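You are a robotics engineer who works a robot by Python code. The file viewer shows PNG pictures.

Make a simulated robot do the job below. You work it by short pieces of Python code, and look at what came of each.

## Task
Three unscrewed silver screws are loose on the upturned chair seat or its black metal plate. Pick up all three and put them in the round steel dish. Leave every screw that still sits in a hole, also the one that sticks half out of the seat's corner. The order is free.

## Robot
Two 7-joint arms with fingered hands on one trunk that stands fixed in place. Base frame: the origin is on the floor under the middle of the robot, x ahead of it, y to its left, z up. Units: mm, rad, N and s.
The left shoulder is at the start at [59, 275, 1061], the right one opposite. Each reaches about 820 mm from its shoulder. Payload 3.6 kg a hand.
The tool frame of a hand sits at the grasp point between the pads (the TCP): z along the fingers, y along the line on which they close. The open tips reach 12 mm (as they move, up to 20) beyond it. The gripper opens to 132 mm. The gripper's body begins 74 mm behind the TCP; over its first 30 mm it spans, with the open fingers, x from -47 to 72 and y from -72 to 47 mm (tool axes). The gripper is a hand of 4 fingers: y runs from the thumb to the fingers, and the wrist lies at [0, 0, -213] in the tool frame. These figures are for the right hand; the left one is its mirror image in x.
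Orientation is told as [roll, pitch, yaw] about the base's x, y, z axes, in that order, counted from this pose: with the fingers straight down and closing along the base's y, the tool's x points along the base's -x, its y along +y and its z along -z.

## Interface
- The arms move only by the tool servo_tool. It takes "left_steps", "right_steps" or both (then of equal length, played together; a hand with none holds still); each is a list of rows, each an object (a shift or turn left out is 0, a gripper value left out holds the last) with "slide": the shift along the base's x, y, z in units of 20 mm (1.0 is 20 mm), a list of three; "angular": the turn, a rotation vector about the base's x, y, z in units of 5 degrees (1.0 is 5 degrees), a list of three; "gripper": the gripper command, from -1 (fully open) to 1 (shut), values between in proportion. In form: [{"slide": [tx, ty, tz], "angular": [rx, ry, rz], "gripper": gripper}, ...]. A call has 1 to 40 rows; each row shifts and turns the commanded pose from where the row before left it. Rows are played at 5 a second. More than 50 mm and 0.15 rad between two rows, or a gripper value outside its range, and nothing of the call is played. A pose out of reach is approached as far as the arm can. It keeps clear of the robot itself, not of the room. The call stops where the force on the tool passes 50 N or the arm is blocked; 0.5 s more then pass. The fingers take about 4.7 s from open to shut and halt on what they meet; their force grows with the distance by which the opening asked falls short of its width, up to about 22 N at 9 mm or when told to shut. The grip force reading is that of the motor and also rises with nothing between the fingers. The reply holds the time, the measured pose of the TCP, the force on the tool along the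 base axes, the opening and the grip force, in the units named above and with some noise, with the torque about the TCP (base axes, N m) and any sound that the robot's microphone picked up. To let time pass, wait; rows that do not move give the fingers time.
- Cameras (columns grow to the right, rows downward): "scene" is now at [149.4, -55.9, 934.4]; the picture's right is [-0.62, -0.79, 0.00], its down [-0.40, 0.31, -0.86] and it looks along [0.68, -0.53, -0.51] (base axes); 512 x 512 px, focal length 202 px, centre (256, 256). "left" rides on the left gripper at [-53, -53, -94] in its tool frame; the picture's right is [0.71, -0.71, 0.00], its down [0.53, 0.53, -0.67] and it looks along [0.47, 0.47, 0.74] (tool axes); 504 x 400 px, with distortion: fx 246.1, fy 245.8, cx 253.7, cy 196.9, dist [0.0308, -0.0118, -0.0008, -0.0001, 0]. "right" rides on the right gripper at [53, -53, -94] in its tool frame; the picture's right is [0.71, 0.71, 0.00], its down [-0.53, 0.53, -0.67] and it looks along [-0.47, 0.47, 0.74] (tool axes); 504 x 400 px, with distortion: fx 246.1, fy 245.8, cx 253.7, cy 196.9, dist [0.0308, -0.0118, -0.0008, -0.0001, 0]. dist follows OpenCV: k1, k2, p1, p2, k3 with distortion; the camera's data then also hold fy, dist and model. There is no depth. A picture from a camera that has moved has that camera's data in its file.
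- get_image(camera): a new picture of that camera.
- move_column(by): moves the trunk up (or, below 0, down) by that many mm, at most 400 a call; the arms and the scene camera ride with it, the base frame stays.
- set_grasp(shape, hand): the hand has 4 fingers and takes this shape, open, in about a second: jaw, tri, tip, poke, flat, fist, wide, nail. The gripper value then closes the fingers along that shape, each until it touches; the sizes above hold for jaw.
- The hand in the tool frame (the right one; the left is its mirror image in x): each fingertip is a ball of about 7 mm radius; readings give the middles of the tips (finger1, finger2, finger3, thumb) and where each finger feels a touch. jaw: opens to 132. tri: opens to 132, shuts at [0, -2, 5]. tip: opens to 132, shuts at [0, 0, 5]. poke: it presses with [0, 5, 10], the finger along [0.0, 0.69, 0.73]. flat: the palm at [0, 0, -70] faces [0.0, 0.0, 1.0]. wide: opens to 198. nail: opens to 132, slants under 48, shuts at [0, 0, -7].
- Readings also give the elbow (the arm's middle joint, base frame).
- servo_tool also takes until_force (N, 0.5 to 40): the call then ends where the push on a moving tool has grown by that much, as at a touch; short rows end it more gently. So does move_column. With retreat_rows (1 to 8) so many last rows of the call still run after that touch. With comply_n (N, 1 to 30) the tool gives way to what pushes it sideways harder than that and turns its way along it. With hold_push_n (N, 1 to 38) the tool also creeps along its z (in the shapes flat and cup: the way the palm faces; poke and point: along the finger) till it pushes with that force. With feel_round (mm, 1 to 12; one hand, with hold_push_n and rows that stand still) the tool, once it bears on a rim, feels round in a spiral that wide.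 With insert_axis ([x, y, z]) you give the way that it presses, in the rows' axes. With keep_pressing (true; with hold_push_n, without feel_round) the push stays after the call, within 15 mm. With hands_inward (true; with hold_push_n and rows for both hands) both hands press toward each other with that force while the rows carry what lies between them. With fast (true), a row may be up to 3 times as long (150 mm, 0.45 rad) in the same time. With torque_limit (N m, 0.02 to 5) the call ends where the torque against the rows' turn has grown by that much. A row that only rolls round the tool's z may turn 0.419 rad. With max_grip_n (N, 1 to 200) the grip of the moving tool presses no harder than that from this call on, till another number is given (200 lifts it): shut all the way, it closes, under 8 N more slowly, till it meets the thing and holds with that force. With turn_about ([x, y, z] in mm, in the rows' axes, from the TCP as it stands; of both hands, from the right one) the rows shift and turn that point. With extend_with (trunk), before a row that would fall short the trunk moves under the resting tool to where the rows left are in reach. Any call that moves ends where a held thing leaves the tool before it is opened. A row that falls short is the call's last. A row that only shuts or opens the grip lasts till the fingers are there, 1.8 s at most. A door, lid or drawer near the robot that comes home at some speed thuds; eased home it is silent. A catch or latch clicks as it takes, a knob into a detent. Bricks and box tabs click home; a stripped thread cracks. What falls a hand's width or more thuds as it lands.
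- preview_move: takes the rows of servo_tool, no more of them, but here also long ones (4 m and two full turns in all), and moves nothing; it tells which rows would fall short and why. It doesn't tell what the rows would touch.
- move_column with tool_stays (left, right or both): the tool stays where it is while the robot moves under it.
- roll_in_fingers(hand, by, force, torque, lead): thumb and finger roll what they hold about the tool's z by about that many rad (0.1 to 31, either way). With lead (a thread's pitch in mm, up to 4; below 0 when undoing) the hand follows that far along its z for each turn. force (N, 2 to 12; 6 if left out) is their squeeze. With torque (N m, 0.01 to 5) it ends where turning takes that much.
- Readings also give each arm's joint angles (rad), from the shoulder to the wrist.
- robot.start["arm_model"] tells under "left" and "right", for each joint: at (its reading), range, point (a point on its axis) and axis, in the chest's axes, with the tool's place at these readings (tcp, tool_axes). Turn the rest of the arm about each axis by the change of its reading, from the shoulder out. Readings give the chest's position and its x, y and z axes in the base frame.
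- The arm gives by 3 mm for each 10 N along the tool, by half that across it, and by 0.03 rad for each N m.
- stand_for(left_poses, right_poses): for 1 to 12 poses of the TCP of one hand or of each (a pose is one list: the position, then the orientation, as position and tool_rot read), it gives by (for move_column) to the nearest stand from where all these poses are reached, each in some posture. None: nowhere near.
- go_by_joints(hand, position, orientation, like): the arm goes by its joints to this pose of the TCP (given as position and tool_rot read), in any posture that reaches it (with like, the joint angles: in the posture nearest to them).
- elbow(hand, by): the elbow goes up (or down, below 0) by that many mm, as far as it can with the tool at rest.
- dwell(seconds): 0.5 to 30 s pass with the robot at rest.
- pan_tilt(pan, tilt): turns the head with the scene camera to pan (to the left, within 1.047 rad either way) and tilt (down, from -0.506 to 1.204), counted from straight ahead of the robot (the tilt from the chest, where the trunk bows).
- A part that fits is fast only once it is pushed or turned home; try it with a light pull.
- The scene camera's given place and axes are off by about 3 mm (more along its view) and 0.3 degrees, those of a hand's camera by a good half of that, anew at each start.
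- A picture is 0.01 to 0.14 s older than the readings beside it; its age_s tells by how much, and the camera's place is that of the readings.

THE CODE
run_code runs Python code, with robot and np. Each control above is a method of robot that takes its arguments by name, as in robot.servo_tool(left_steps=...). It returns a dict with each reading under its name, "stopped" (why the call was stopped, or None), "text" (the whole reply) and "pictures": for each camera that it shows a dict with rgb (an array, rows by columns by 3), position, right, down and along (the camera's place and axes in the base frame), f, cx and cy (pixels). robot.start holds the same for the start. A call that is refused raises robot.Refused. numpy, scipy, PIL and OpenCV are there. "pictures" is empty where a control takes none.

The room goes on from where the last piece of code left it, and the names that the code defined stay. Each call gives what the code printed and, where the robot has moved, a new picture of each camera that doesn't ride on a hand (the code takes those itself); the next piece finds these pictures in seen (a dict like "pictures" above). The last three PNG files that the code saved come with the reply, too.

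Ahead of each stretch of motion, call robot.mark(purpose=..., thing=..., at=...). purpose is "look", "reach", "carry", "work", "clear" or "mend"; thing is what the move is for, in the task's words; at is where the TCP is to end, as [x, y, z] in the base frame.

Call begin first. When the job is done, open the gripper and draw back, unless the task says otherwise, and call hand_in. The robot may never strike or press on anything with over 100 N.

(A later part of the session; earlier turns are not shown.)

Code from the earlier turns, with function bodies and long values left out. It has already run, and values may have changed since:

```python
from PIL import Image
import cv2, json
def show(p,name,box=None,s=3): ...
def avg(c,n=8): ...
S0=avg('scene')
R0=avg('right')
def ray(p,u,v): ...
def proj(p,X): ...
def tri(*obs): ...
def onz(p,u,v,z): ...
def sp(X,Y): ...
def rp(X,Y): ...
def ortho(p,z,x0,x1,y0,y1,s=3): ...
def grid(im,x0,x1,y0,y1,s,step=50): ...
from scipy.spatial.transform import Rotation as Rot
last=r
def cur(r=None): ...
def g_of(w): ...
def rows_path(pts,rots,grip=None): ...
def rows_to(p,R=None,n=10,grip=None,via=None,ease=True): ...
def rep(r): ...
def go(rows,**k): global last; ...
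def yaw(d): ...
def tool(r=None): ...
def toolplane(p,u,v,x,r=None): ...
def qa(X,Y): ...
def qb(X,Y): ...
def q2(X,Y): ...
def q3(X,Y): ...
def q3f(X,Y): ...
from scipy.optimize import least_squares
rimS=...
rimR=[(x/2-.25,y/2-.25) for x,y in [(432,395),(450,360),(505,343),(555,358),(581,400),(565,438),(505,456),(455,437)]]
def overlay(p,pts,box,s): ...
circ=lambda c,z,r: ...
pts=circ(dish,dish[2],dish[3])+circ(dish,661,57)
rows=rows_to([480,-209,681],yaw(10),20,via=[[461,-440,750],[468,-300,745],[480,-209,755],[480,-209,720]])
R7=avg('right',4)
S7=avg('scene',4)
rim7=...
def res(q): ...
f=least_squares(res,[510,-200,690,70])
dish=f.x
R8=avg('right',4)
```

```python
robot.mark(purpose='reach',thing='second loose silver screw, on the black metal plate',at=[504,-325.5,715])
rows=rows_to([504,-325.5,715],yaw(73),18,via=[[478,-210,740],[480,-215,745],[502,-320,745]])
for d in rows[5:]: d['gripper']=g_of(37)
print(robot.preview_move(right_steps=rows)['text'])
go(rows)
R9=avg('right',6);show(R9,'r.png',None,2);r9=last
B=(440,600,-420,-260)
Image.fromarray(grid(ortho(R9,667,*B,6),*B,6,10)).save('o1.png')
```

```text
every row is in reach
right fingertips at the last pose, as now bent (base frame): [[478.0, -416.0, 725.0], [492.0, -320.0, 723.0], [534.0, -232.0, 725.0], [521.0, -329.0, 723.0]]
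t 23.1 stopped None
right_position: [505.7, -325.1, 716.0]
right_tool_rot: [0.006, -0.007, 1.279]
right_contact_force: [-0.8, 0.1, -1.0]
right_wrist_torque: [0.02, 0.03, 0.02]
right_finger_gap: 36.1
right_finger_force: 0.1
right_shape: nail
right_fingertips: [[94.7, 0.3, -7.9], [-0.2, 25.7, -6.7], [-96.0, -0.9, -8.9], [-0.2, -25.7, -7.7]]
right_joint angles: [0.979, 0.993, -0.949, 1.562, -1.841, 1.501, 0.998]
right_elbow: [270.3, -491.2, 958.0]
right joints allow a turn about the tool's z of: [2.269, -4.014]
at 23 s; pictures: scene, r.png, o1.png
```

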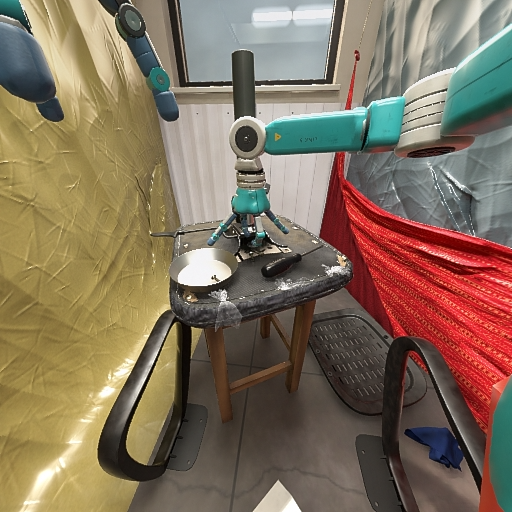

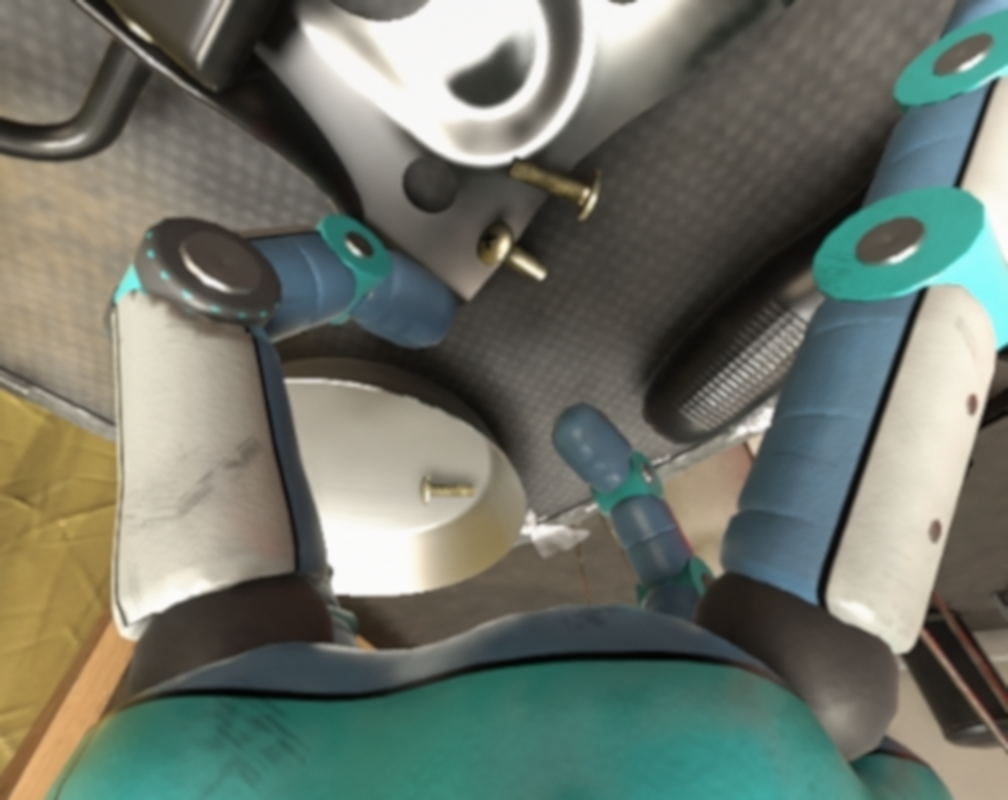

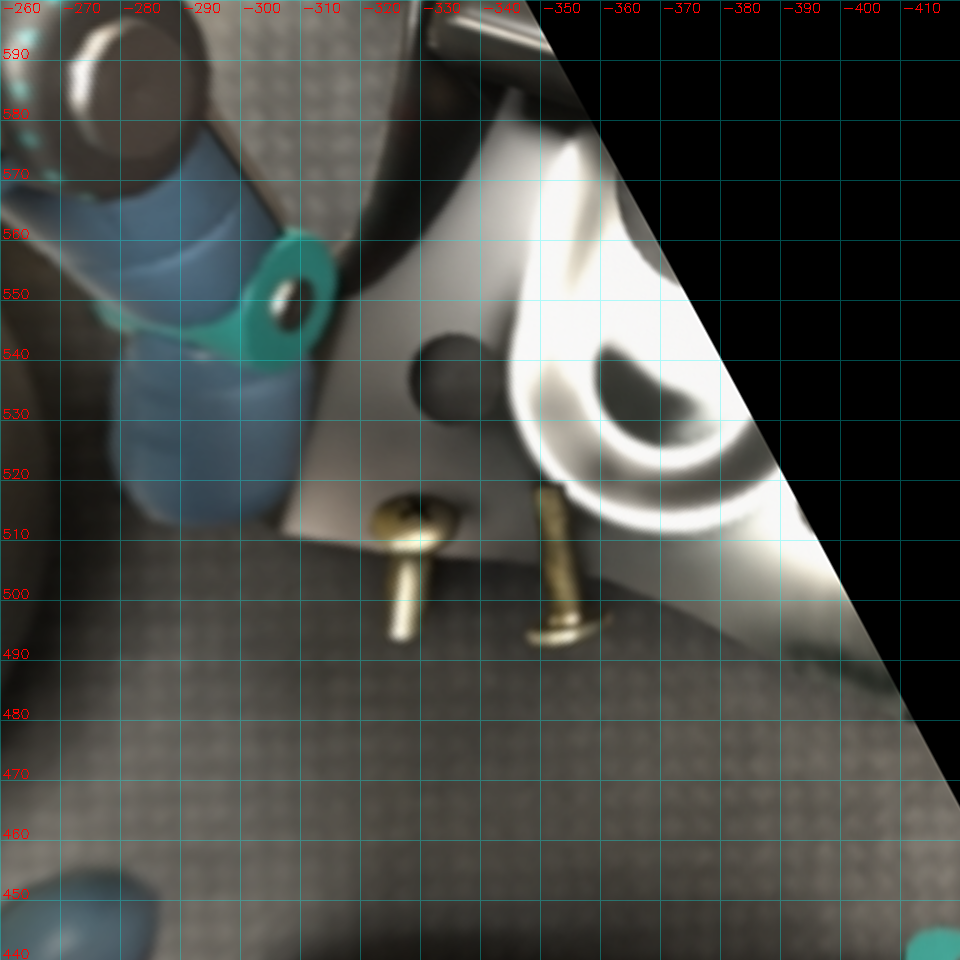

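```python
show(R9,'r.png',(225,65,315,155),11)
def q9(X,Y): return (R9,X/2-.25,Y/2-.25)
print('Ch',tri(q9(496,245),qb(570,505)))
print('Ct',tri(q9(546,274),qb(697,258)))
print('Bh',tri(q9(589,196),qb(368,295)))
print('Bt',tri(q9(513,168),qb(303,525)))
print('hole',tri(q9(431,185),qb(393,632)))
print('corner',tri(q9(468,300),qb(843,482)))
print('box corner',tri(q9(213,90),rp(420,875)))
```

```text
Ch (array([ 512.7, -329.7,  671.6]), [1.1, 1.1])
Ct (array([ 491.9, -325.3,  663.3]), [0.8, 0.8])
Bh (array([ 495.7, -354.2,  669.4]), [1.2, 1.2])
Bt (array([ 518.7, -351.2,  671.5]), [1.2, 1.2])
hole (array([ 536.1, -333.6,  664. ]), [1.3, 1.3])
corner (array([ 510.7, -304.5,  666. ]), [1.8, 1.8])
box corner (array([ 580.2, -346.6,  701.4]), [0.9, 0.9])
at 23 s; pictures: r.png
```

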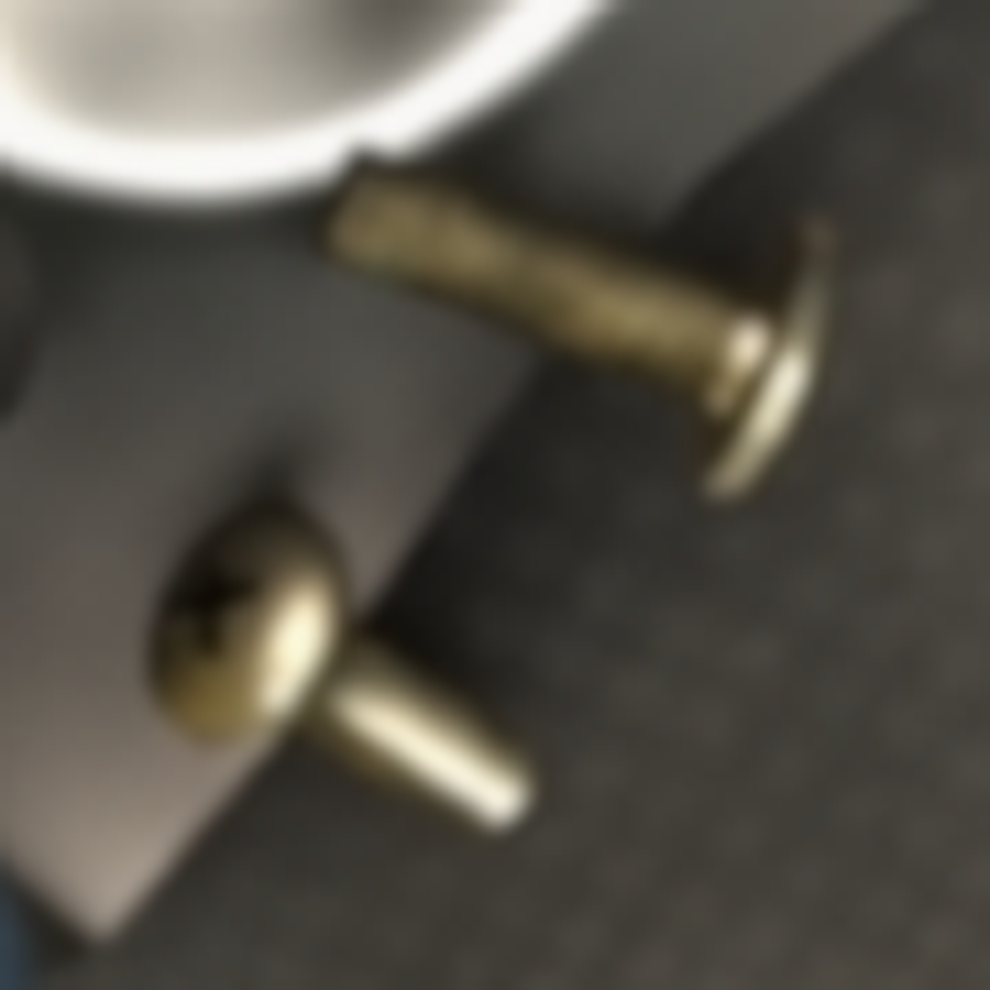

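```python
robot.mark(purpose='reach',thing='second loose silver screw, on the black metal plate',at=[503.5,-327.5,665])
RC=Rot.from_euler('xyz',[-9,0,78],degrees=True)
go(rows_to([503.5,-327.5,665.5],RC,10,via=[[503.5,-327.5,690]]),until_force=2.5)
R10=avg('right',6);show(R10,'r.png',None,2);r10=last
P,M=tool()
pts=[P+M@np.array([0,y,-5]) for y in np.arange(-18,19,3)]
overlay(R10,pts,(190,130,330,250),8).save('r2.png')
S10=avg('scene',4);show(S10,'s.png',(190,200,320,300),8)
```

```text
t 25.9 stopped None
right_position: [503.3, -326.5, 664.7]
right_tool_rot: [-0.16, 0.005, 1.36]
right_contact_force: [-0.3, 0.6, 0.0]
right_wrist_torque: [0.01, -0.01, 0.0]
right_finger_gap: 36.1
right_finger_force: 0.1
right_shape: nail
right_fingertips: [[94.7, 0.3, -7.9], [-0.2, 25.7, -6.7], [-96.0, -0.9, -8.9], [-0.2, -25.7, -7.7]]
right_joint angles: [0.873, 1.0, -1.005, 1.655, -2.07, 1.321, 1.026]
right_elbow: [249.9, -496.7, 937.1]
right joints allow a turn about the tool's z of: [2.618, -4.189]
at 26 s; pictures: scene, r.png, r2.png, s.png
```

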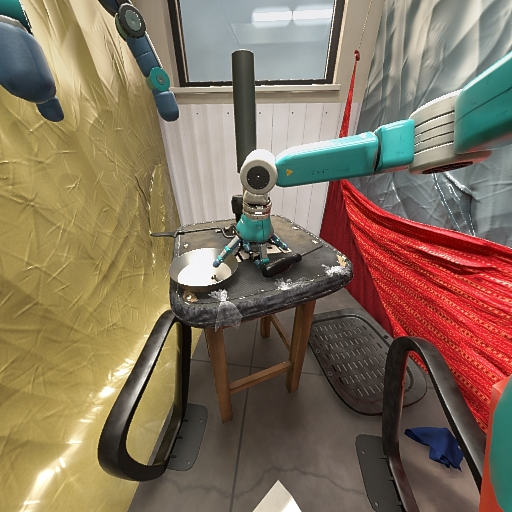

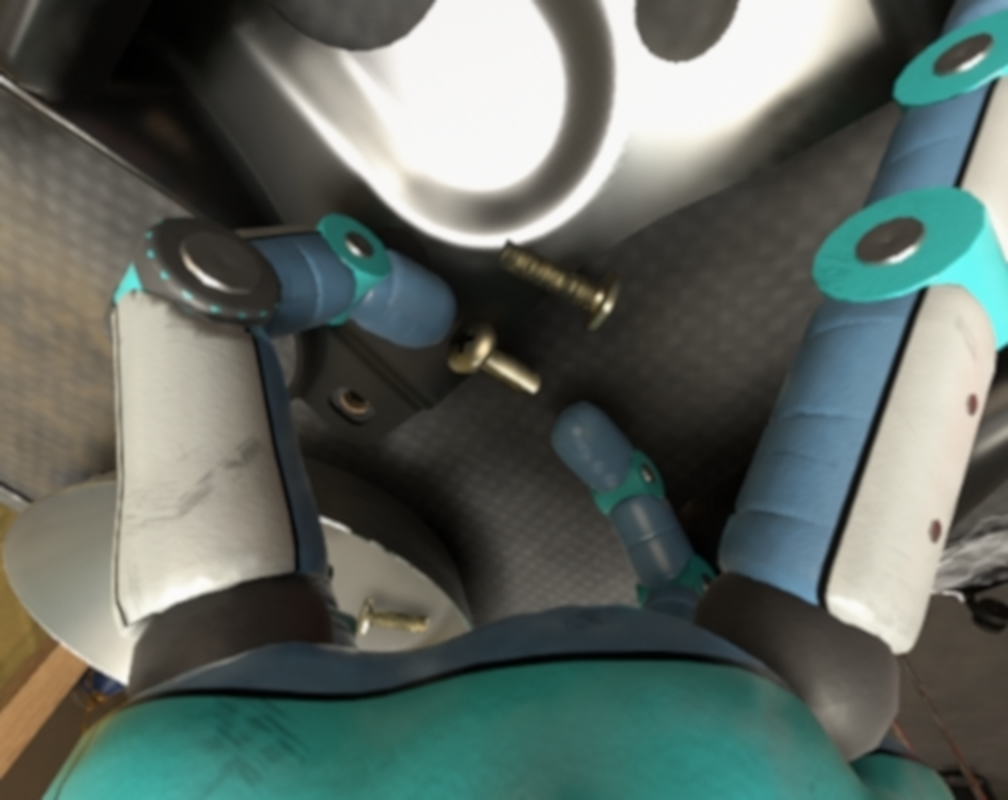

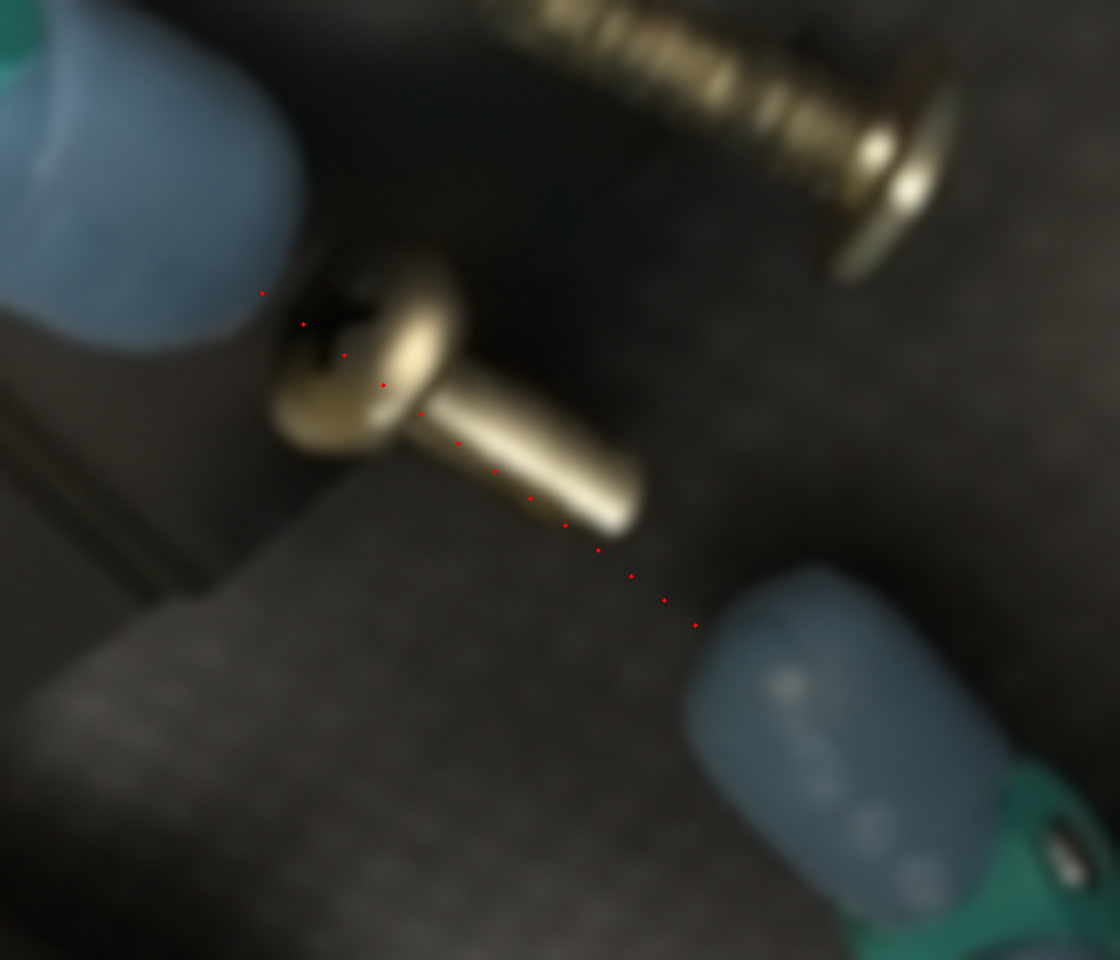

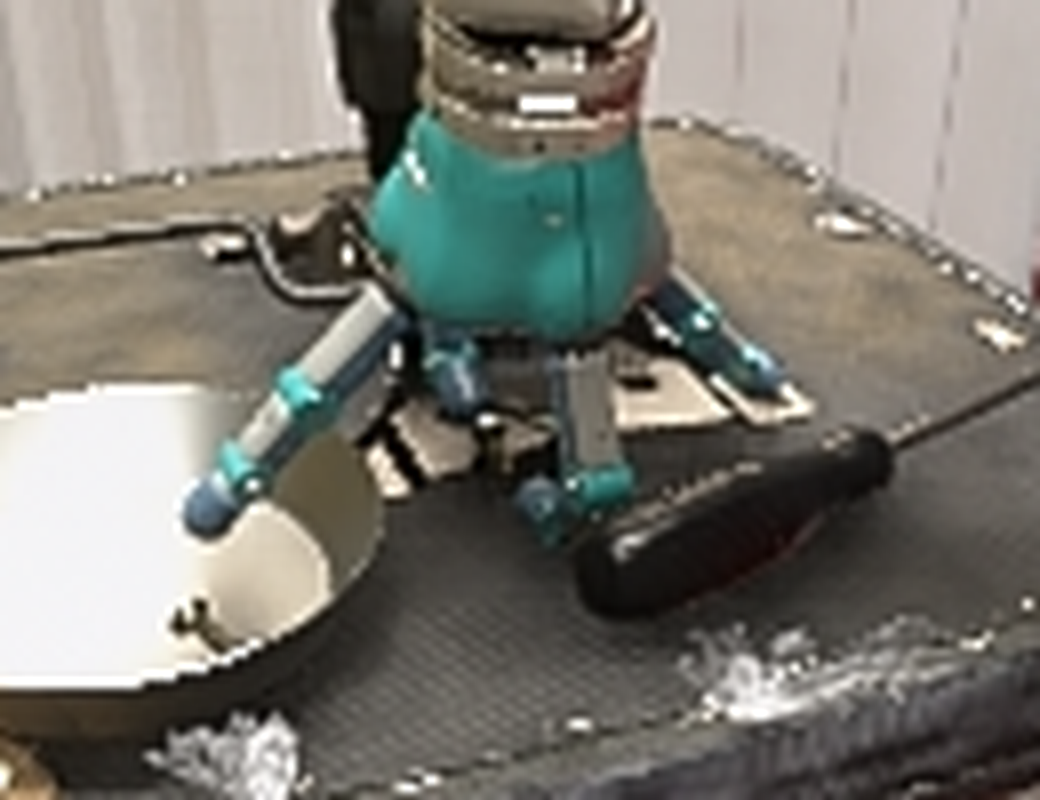

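```python
def q10(X,Y): return (R10,190+X/8-.5,130+Y/8-.5)
def q9z(X,Y): return (R9,225+X/11-.5,65+Y/11-.5)
def q10f(X,Y): return (R10,X/2-.25,Y/2-.25)
P,M=tool()
for n,obs in [('Ch',[q10(365,352),q9z(252,622),qb(570,505)]),('Ccross',[q10(325,320),q9z(205,605)]),('Ct',[q10(620,498),q9z(505,790),qb(697,260)]),('Bt',[q10f(505,254),q9z(345,205),qb(303,525)]),('Bh',[q10(895,160),q9z(760,350),qb(368,295)])]:
    X,e=tri(*obs);print(n,X,e,(M.T@(X-P)).round(1))
    X,e=tri(*obs[:2]);print('  2:',X,e,(M.T@(X-P)).round(1))
for z in (661.5,662.5,663.5): print(z,(M.T@(onz(*q10(620,498),z)-P)).round(1))
for z in (671,672,673): print(z,(M.T@(onz(*q10(325,320),z)-P)).round(1))
for t in last['right_fingertips'][1::2]: print((proj(R10,P+M@np.array(t))-[190,130]+.5)*8)
```

```text
Ch [ 513.1 -329.7  671.1] [0.2, 1.5, 1.4] [  1.1 -11.1  -4.7]
  2: [ 515.  -335.2  680.5] [0.4, 0.4] [  6.1 -15.6 -13.5]
Ccross [ 517.  -333.3  676.8] [0.2, 0.2] [  3.8 -16.6  -9.6]
  2: [ 517.  -333.3  676.8] [0.2, 0.2] [  3.8 -16.6  -9.6]
Ct [ 492.9 -324.4  661.9] [0.3, 0.7, 1.0] [ 0.1 10.9  1.1]
  2: [ 493.8 -326.1  664.1] [0.1, 0.1] [ 1.6  9.4 -0.9]
Bt [ 518.8 -351.5  671.3] [0.6, 1.1, 1.6] [ 21.2 -21.2  -3.2]
  2: [ 518.9 -352.   670.4] [0.4, 0.4] [ 21.7 -21.2  -2.2]
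Bh [ 496.1 -354.5  668.8] [0.6, 1.3, 1.8] [28.9  0.5 -4.1]
  2: [ 499.5 -358.1  678.3] [0.3, 0.3] [ 31.8  -5.  -12.8]
661.5 [ 0.2 11.   1.5]
662.5 [ 0.8 10.4  0.6]
663.5 [ 1.3  9.8 -0.4]
671 [  0.6 -14.   -4.1]
672 [  1.1 -14.4  -5.1]
673 [  1.7 -14.8  -6. ]
[773.80594246 705.14624751]
[141.66474248 238.11205152]
at 26 s; pictures: none, as the robot has not moved
```

```python
robot.mark(purpose='reach',thing='second loose silver screw, on the black metal plate',at=[505,-327.5,662])
d=M@np.array([0.7,-1.6,0]); dz=M@np.array([0,0,1.])
go([{'slide':((d+1.5*dz)/20).tolist()}]+[{'slide':(1.2*dz/20).tolist()}]*4,until_force=2.0)
R11=avg('right',4);show(R11,'r.png',(170,110,340,260),6)
```

```text
t 27.5 stopped stopped in row 5 (right hand): the force on the tool changed by as much as was asked; the commanded pose now lies on the row's line, as far along as the tool got
right_position: [505.8, -327.3, 663.0]
right_tool_rot: [-0.16, 0.005, 1.36]
right_contact_force: [-0.4, 0.5, 1.6]
right_wrist_torque: [0.04, 0.02, -0.03]
right_finger_gap: 37.6
right_finger_force: 0.1
right_shape: nail
right_fingertips: [[94.7, 0.3, -7.9], [-0.2, 25.7, -6.7], [-96.0, -0.9, -8.9], [-0.2, -25.7, -7.7]]
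right_touch: [-, [0.3, 26.0, -0.8], -, -]
right_joint angles: [0.874, 0.991, -1.007, 1.637, -2.07, 1.316, 1.018]
right_elbow: [251.2, -497.0, 935.6]
right joints allow a turn about the tool's z of: [2.618, -4.189]
stopped in row 5 (right hand): the force on the tool changed by as much as was asked; the commanded pose now lies on the row's line, as far along as the tool got
at 27 s; pictures: scene, r.png
```

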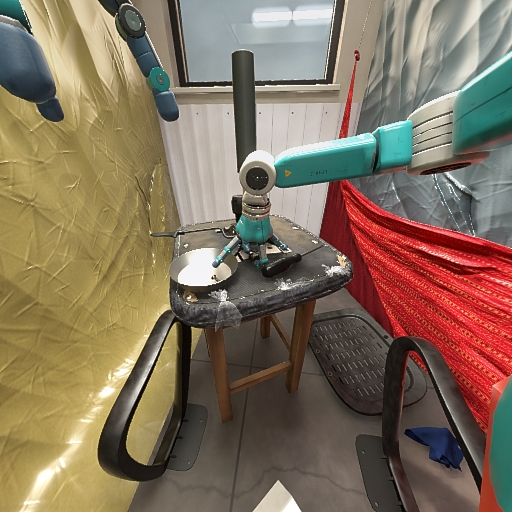

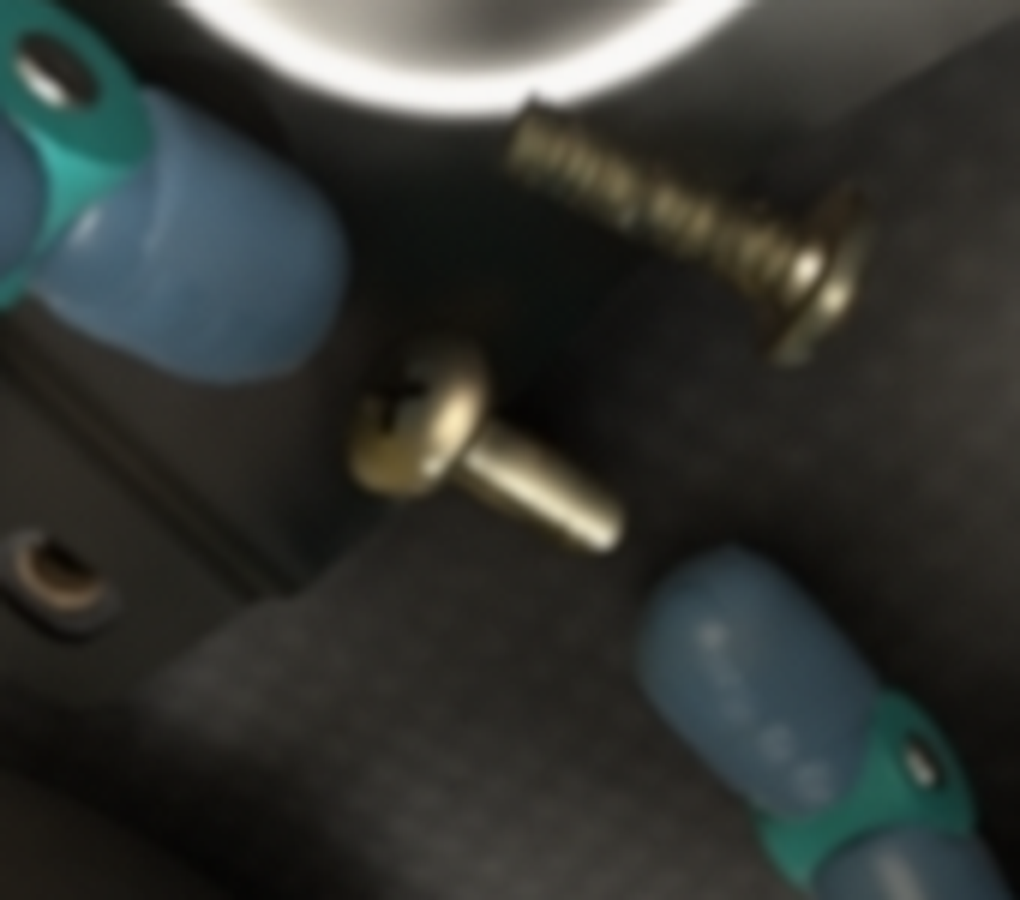

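```python
go([{'gripper':1}]*3,hold_push_n=2,max_grip_n=5)
R12=avg('right',4);show(R12,'r.png',(170,110,340,260),6)
```

```text
t 29.1 stopped None
right_position: [504.2, -328.0, 664.0]
right_tool_rot: [-0.161, 0.004, 1.359]
right_contact_force: [-1.0, -0.9, 5.1]
right_mean force: [-0.45, -0.12, 3.03]
right_wrist_torque: [0.04, -0.01, -0.03]
right_finger_gap: 21.3
right_finger_force: 4.9
right_shape: nail
right_fingertips: [[89.7, 0.0, -4.1], [-0.3, 16.4, -7.5], [-91.5, 0.3, -6.1], [-0.3, -18.5, -7.2]]
right_touch: [[86.1, 0.1, -2.2], [-0.4, 12.3, -1.1], [-92.4, 1.4, -0.8], [1.0, -12.1, -7.5]]
right_joint angles: [0.874, 0.993, -1.005, 1.639, -2.068, 1.316, 1.018]
right_elbow: [253.3, -498.5, 933.8]
right joints allow a turn about the tool's z of: [2.618, -4.189]
at 29 s; pictures: scene, r.png
```

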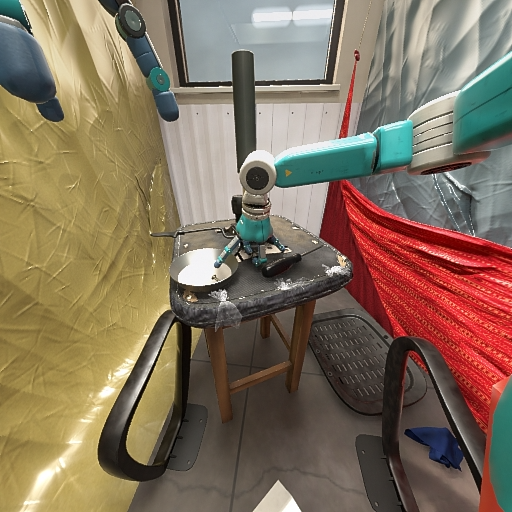

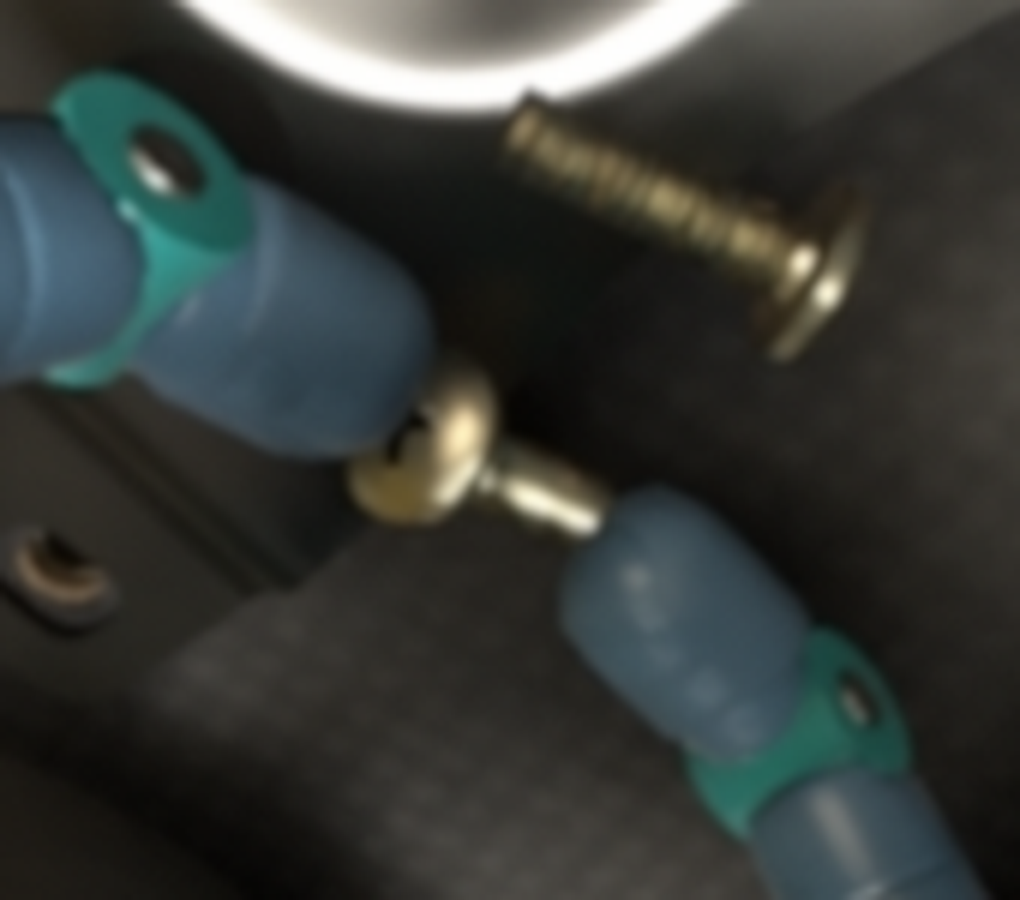

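```python
R12=avg('right',10)
P,M=tool()
def gam(p,g=0.6):
    q=dict(p);q['rgb']=(255*(p['rgb']/255.)**g).astype(np.uint8);return q
pts=[P+M@np.array(t) for t in [[-0.4,12.3,-1.1],[1,-12.1,-7.5],[-0.3,16.4,-7.5],[-0.3,-18.5,-7.2],[0,0,0]]]
overlay(gam(R12),pts,(210,150,300,230),12).save('r.png')
print(robot.get_image(camera='right')['text'])
```

```text
taken
at 29 s; pictures: r.png
```

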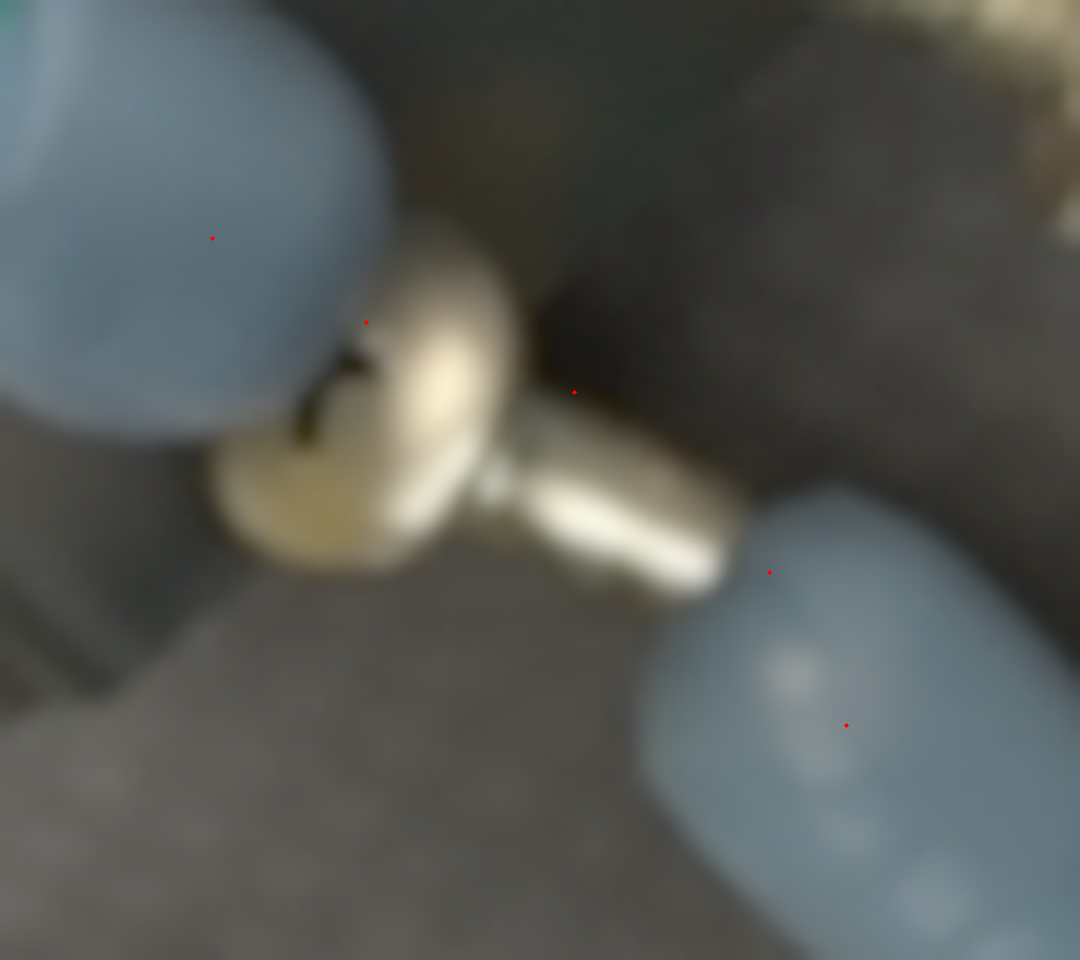

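```python
def toolray(u,v):
    o,d=ray(R12,u,v);return M.T@(o-P),M.T@d
for n,(u,v) in dict(tip=(277,172.5),head=(240.3,203.5)).items():
    o,d=toolray(u,v)
    print(n,[(o+d*(y-o[1])/d[1]).round(1) for y in (-2,0,2)])
for n,(u,v) in dict(ctip=(210+735/12-.5,150+550/12-.5),ccross=(210+325/12-.5,150+385/12-.5)).items():
    o,d=toolray(u,v)
    print(n,[((o+d*(x-o[0])/d[0]).round(1),(P+M@(o+d*(x-o[0])/d[0])).round(1)) for x in (-1,0,1)])
```

```text
tip [array([13.9, -2. , -7.3]), array([12.5,  0. , -4. ]), array([11. ,  2. , -0.7])]
head [array([-9.6, -2. , -9.5]), array([-12. ,   0. ,  -6.3]), array([-14.3,   2. ,  -3. ])]
ctip [(array([-1. , 10.8, -0.3]), array([ 493.9, -324.8,  662.6])), (array([ 0. ,  9.6, -2.1]), array([ 494.6, -325.9,  664.5])), (array([ 1. ,  8.4, -3.9]), array([ 495.3, -327.1,  666.5]))]
ccross [(array([ -1. , -12.2,  -9.5]), array([ 514.7, -329.2,  675.3])), (array([  0. , -13. , -11.1]), array([ 515. , -330.3,  677.1])), (array([  1. , -13.8, -12.7]), array([ 515.3, -331.4,  678.8]))]
at 29 s; pictures: none, as the robot has not moved
```

```python
robot.mark(purpose='carry',thing='second loose silver screw',at=[504,-328,694])
go([{'slide':[0,0,s/20]} for s in (2,4,8,8,8)])
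R13=avg('right',4);show(R13,'r.png',None,2)
```

```text
t 30.6 stopped None
right_position: [506.0, -326.6, 693.0]
right_tool_rot: [-0.161, 0.005, 1.359]
right_contact_force: [-0.1, -0.1, -0.3]
right_wrist_torque: [0.01, 0.0, -0.01]
right_finger_gap: 21.3
right_finger_force: 5.1
right_shape: nail
right_fingertips: [[84.1, -0.2, 0.3], [-0.3, 16.4, -7.5], [-84.0, -0.4, 0.2], [-0.3, -18.5, -7.2]]
right_touch: [-, [0.7, 11.8, -0.6], -, [1.0, -13.3, -7.6]]
right_joint angles: [0.906, 1.028, -0.981, 1.691, -2.03, 1.372, 1.031]
right_elbow: [252.0, -502.9, 949.9]
right joints allow a turn about the tool's z of: [2.618, -4.189]
at 31 s; pictures: scene, r.png
```

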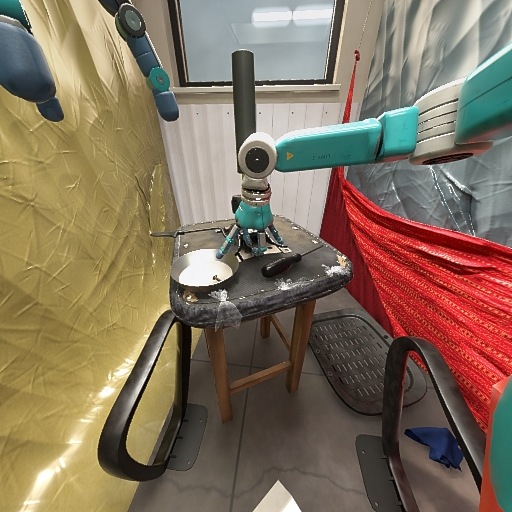

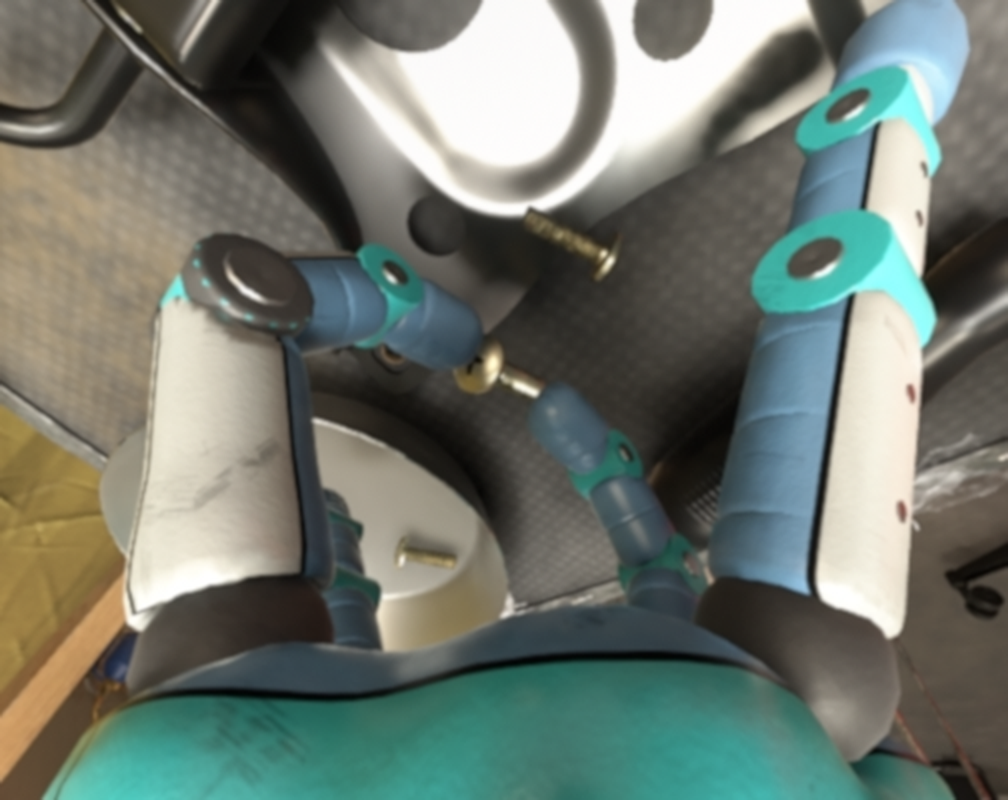

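```python
robot.mark(purpose='carry',thing='second silver screw to the round steel dish',at=[510,-239,677])
go(rows_to([510,-239,677],Rot.from_euler('xyz',[-5,0,82],degrees=True),14,via=[[506,-326,735],[510,-240,740],[510,-239,710]]))
R14=avg('right',4);show(R14,'r.png',None,2)
```

```text
t 33.7 stopped None
right_position: [511.1, -240.2, 676.6]
right_tool_rot: [-0.092, -0.003, 1.433]
right_contact_force: [-0.3, 0.4, -0.5]
right_wrist_torque: [-0.05, 0.01, 0.0]
right_finger_gap: 21.3
right_finger_force: 5.3
right_shape: nail
right_fingertips: [[85.8, 0.1, -0.6], [-0.3, 16.4, -7.5], [-84.0, -0.4, 0.2], [-0.3, -18.5, -7.2]]
right_touch: [-, [-0.2, 12.1, -0.3], -, [0.8, -13.3, -7.7]]
right_joint angles: [0.993, 0.81, -1.042, 1.585, -2.037, 1.436, 1.056]
right_elbow: [291.6, -445.0, 927.9]
right joints allow a turn about the tool's z of: [2.443, -4.189]
at 34 s; pictures: scene, r.png
```

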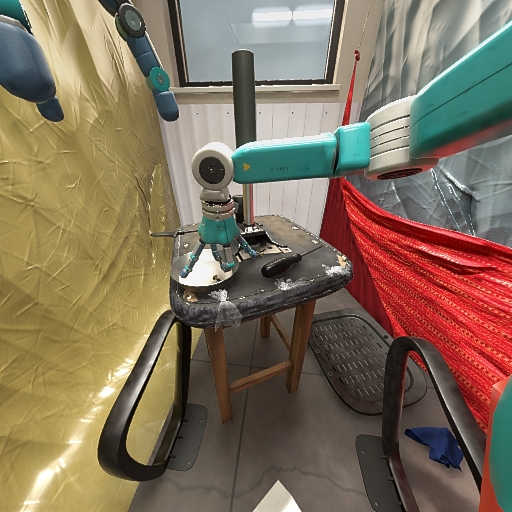

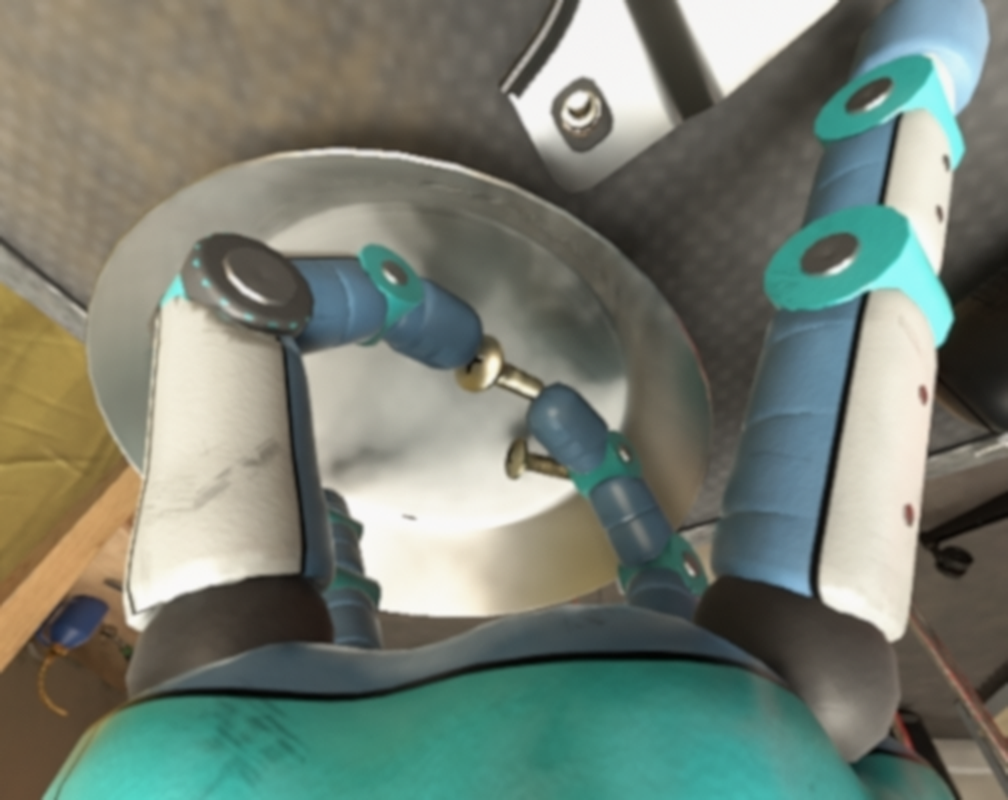

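```python
robot.mark(purpose='clear',thing='second screw in the round steel dish',at=[511,-240,677])
go([{'gripper':g_of(34)}]*2)
R15=avg('right',4);show(R15,'r.png',None,2)
def toolplaneY(p,u,v,y,r):
    o,d=ray(p,u,v);P,M=tool(r);o=M.T@(o-P);d=M.T@d
    return (o+d*(y-o[1])/d[1]).round(1)
for n,(u,v) in dict(dip=(963,54),pip=(890,240),dip_in=(896,92),pip_in=(813,268)).items():
    print(n,toolplaneY(R9,u/2-.25,v/2-.25,-9,r9))
r0=robot.start
for n,(u,v) in dict(dip=(815,124),pip=(833,251)).items():
    print('jaw open',n,toolplaneY(R0,u/2-.25,v/2-.25,-9,r0))
rim14=[(x/2-.25,y/2-.25) for x,y in [(87,340),(110,255),(200,180),(340,149),(460,163),(570,215),(660,300),(708,395),(705,490),(480,616)]]
f=least_squares(lambda q:[np.linalg.norm(onz(R14,u,v,689.2)[:2]-q[:2])-q[2] for u,v in rim14],[515,-204,75]);print(f.x,f.fun.round(1))
```

```text
t 35.4 stopped None
right_position: [510.3, -240.2, 676.7]
right_tool_rot: [-0.093, -0.001, 1.431]
right_contact_force: [0.7, 0.1, 0.8]
right_mean force: [0.0, -0.07, 0.24]
right_wrist_torque: [0.02, 0.0, -0.01]
right_finger_gap: 33.5
right_finger_force: 0.0
right_shape: nail
right_fingertips: [[93.2, 0.6, -6.7], [-0.4, 23.4, -7.3], [-94.9, 0.1, -9.1], [0.6, -23.3, -7.2]]
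right_touch: [-, -, [-103.6, 4.6, -7.3], -]
right_joint angles: [0.991, 0.812, -1.042, 1.588, -2.037, 1.436, 1.059]
right_elbow: [291.6, -445.0, 927.9]
right joints allow a turn about the tool's z of: [2.443, -4.189]
dip [ 82.7  -9.  -26.1]
pip [ 64.2  -9.  -46.4]
dip_in [ 76.8  -9.  -23.9]
pip_in [ 57.8  -9.  -43.5]
jaw open dip [ 71.8  -9.  -15.5]
jaw open pip [ 62.3  -9.  -40.9]
[ 515.54313665 -205.89692501   74.84490459] [ 0.   0.1 -0.2  0.1  0.6 -0.  -0.9 -0.4  1.  -0.3]
at 35 s; pictures: scene, r.png
```

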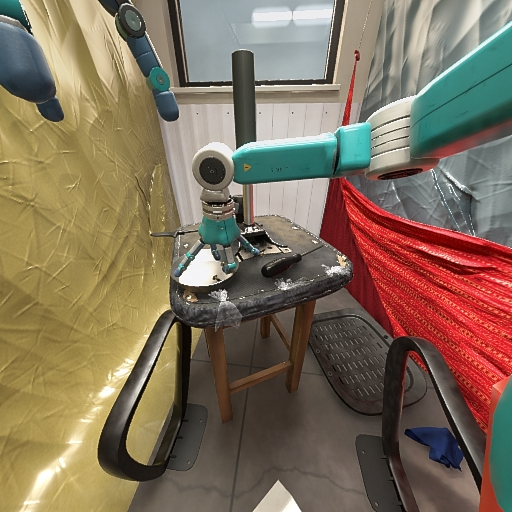

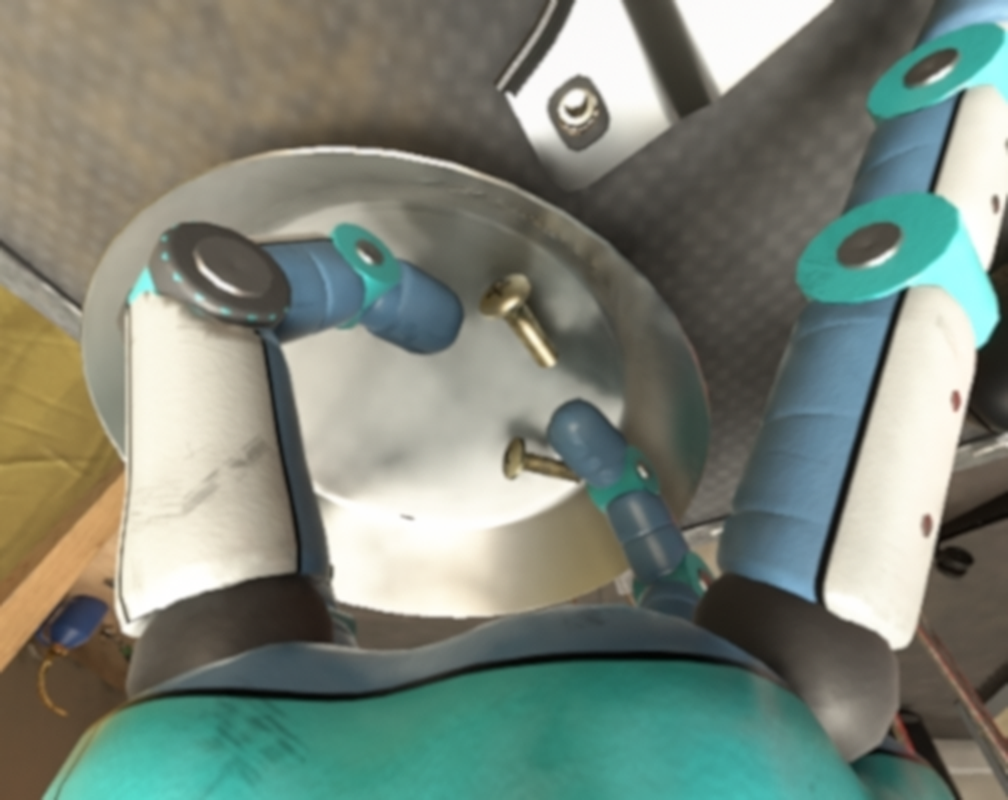

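```python
robot.mark(purpose='clear',thing='second screw in the round steel dish',at=[507,-270,725])
go(rows_to([507,-270,725],Rot.from_euler('xyz',[-5,0,86],degrees=True),7,via=[[510,-245,715]]))
robot.mark(purpose='reach',thing='third loose silver screw, on the black metal plate',at=[506,-353,705])
last=robot.set_grasp(shape='jaw',hand='right');rep(last)
RB=Rot.from_euler('xyz',[-6,0,97],degrees=True)
rows=rows_to([506,-353,705],RB,18,g_of(37),via=[[504,-310,735],[505,-353,735]])
go(rows)
R16=avg('right',6);show(R16,'r.png',None,2);r16=last
S16=avg('scene',4);show(S16,'s.png',(190,180,320,300),8)
```

```text
t 37.2 stopped None
right_position: [505.9, -270.3, 727.3]
right_tool_rot: [-0.081, -0.001, 1.499]
right_contact_force: [-0.2, -0.6, -0.6]
right_wrist_torque: [-0.02, -0.01, 0.02]
right_finger_gap: 33.5
right_finger_force: 0.0
right_shape: nail
right_fingertips: [[93.2, 0.6, -6.7], [-0.4, 23.4, -7.3], [-95.6, 0.1, -10.3], [0.6, -23.3, -7.2]]
right_joint angles: [1.023, 0.93, -0.988, 1.676, -1.932, 1.499, 0.96]
right_elbow: [282.9, -474.9, 955.3]
right joints allow a turn about the tool's z of: [2.443, -4.014]
t 38.1 stopped None
right_position: [505.8, -270.3, 726.9]
right_tool_rot: [-0.081, -0.001, 1.498]
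right_contact_force: [-0.3, 0.8, 0.1]
right_wrist_torque: [-0.01, 0.03, 0.03]
right_finger_gap: 129.1
right_finger_force: 0.2
right_shape: jaw
right_fingertips: [[72.4, -0.2, 5.8], [0.0, 71.9, 5.6], [-73.9, -0.5, 5.0], [0.2, -70.8, 5.9]]
right_joint angles: [1.023, 0.93, -0.988, 1.676, -1.932, 1.499, 0.962]
right_elbow: [282.9, -474.9, 955.3]
t 42.1 stopped None
right_position: [507.3, -351.4, 703.6]
right_tool_rot: [-0.099, 0.0, 1.692]
right_contact_force: [0.2, -0.1, -0.6]
right_wrist_torque: [0.01, 0.04, 0.0]
right_finger_gap: 35.9
right_finger_force: 0.1
right_shape: jaw
right_fingertips: [[25.4, -0.6, 4.7], [-0.2, 25.3, 5.6], [-25.0, 0.0, 6.0], [0.3, -24.9, 5.2]]
right_joint angles: [0.92, 1.082, -0.969, 1.625, -1.89, 1.354, 0.578]
right_elbow: [249.3, -512.4, 966.3]
right joints allow a turn about the tool's z of: [2.967, -3.491]
at 42 s; pictures: scene, r.png, s.png
```

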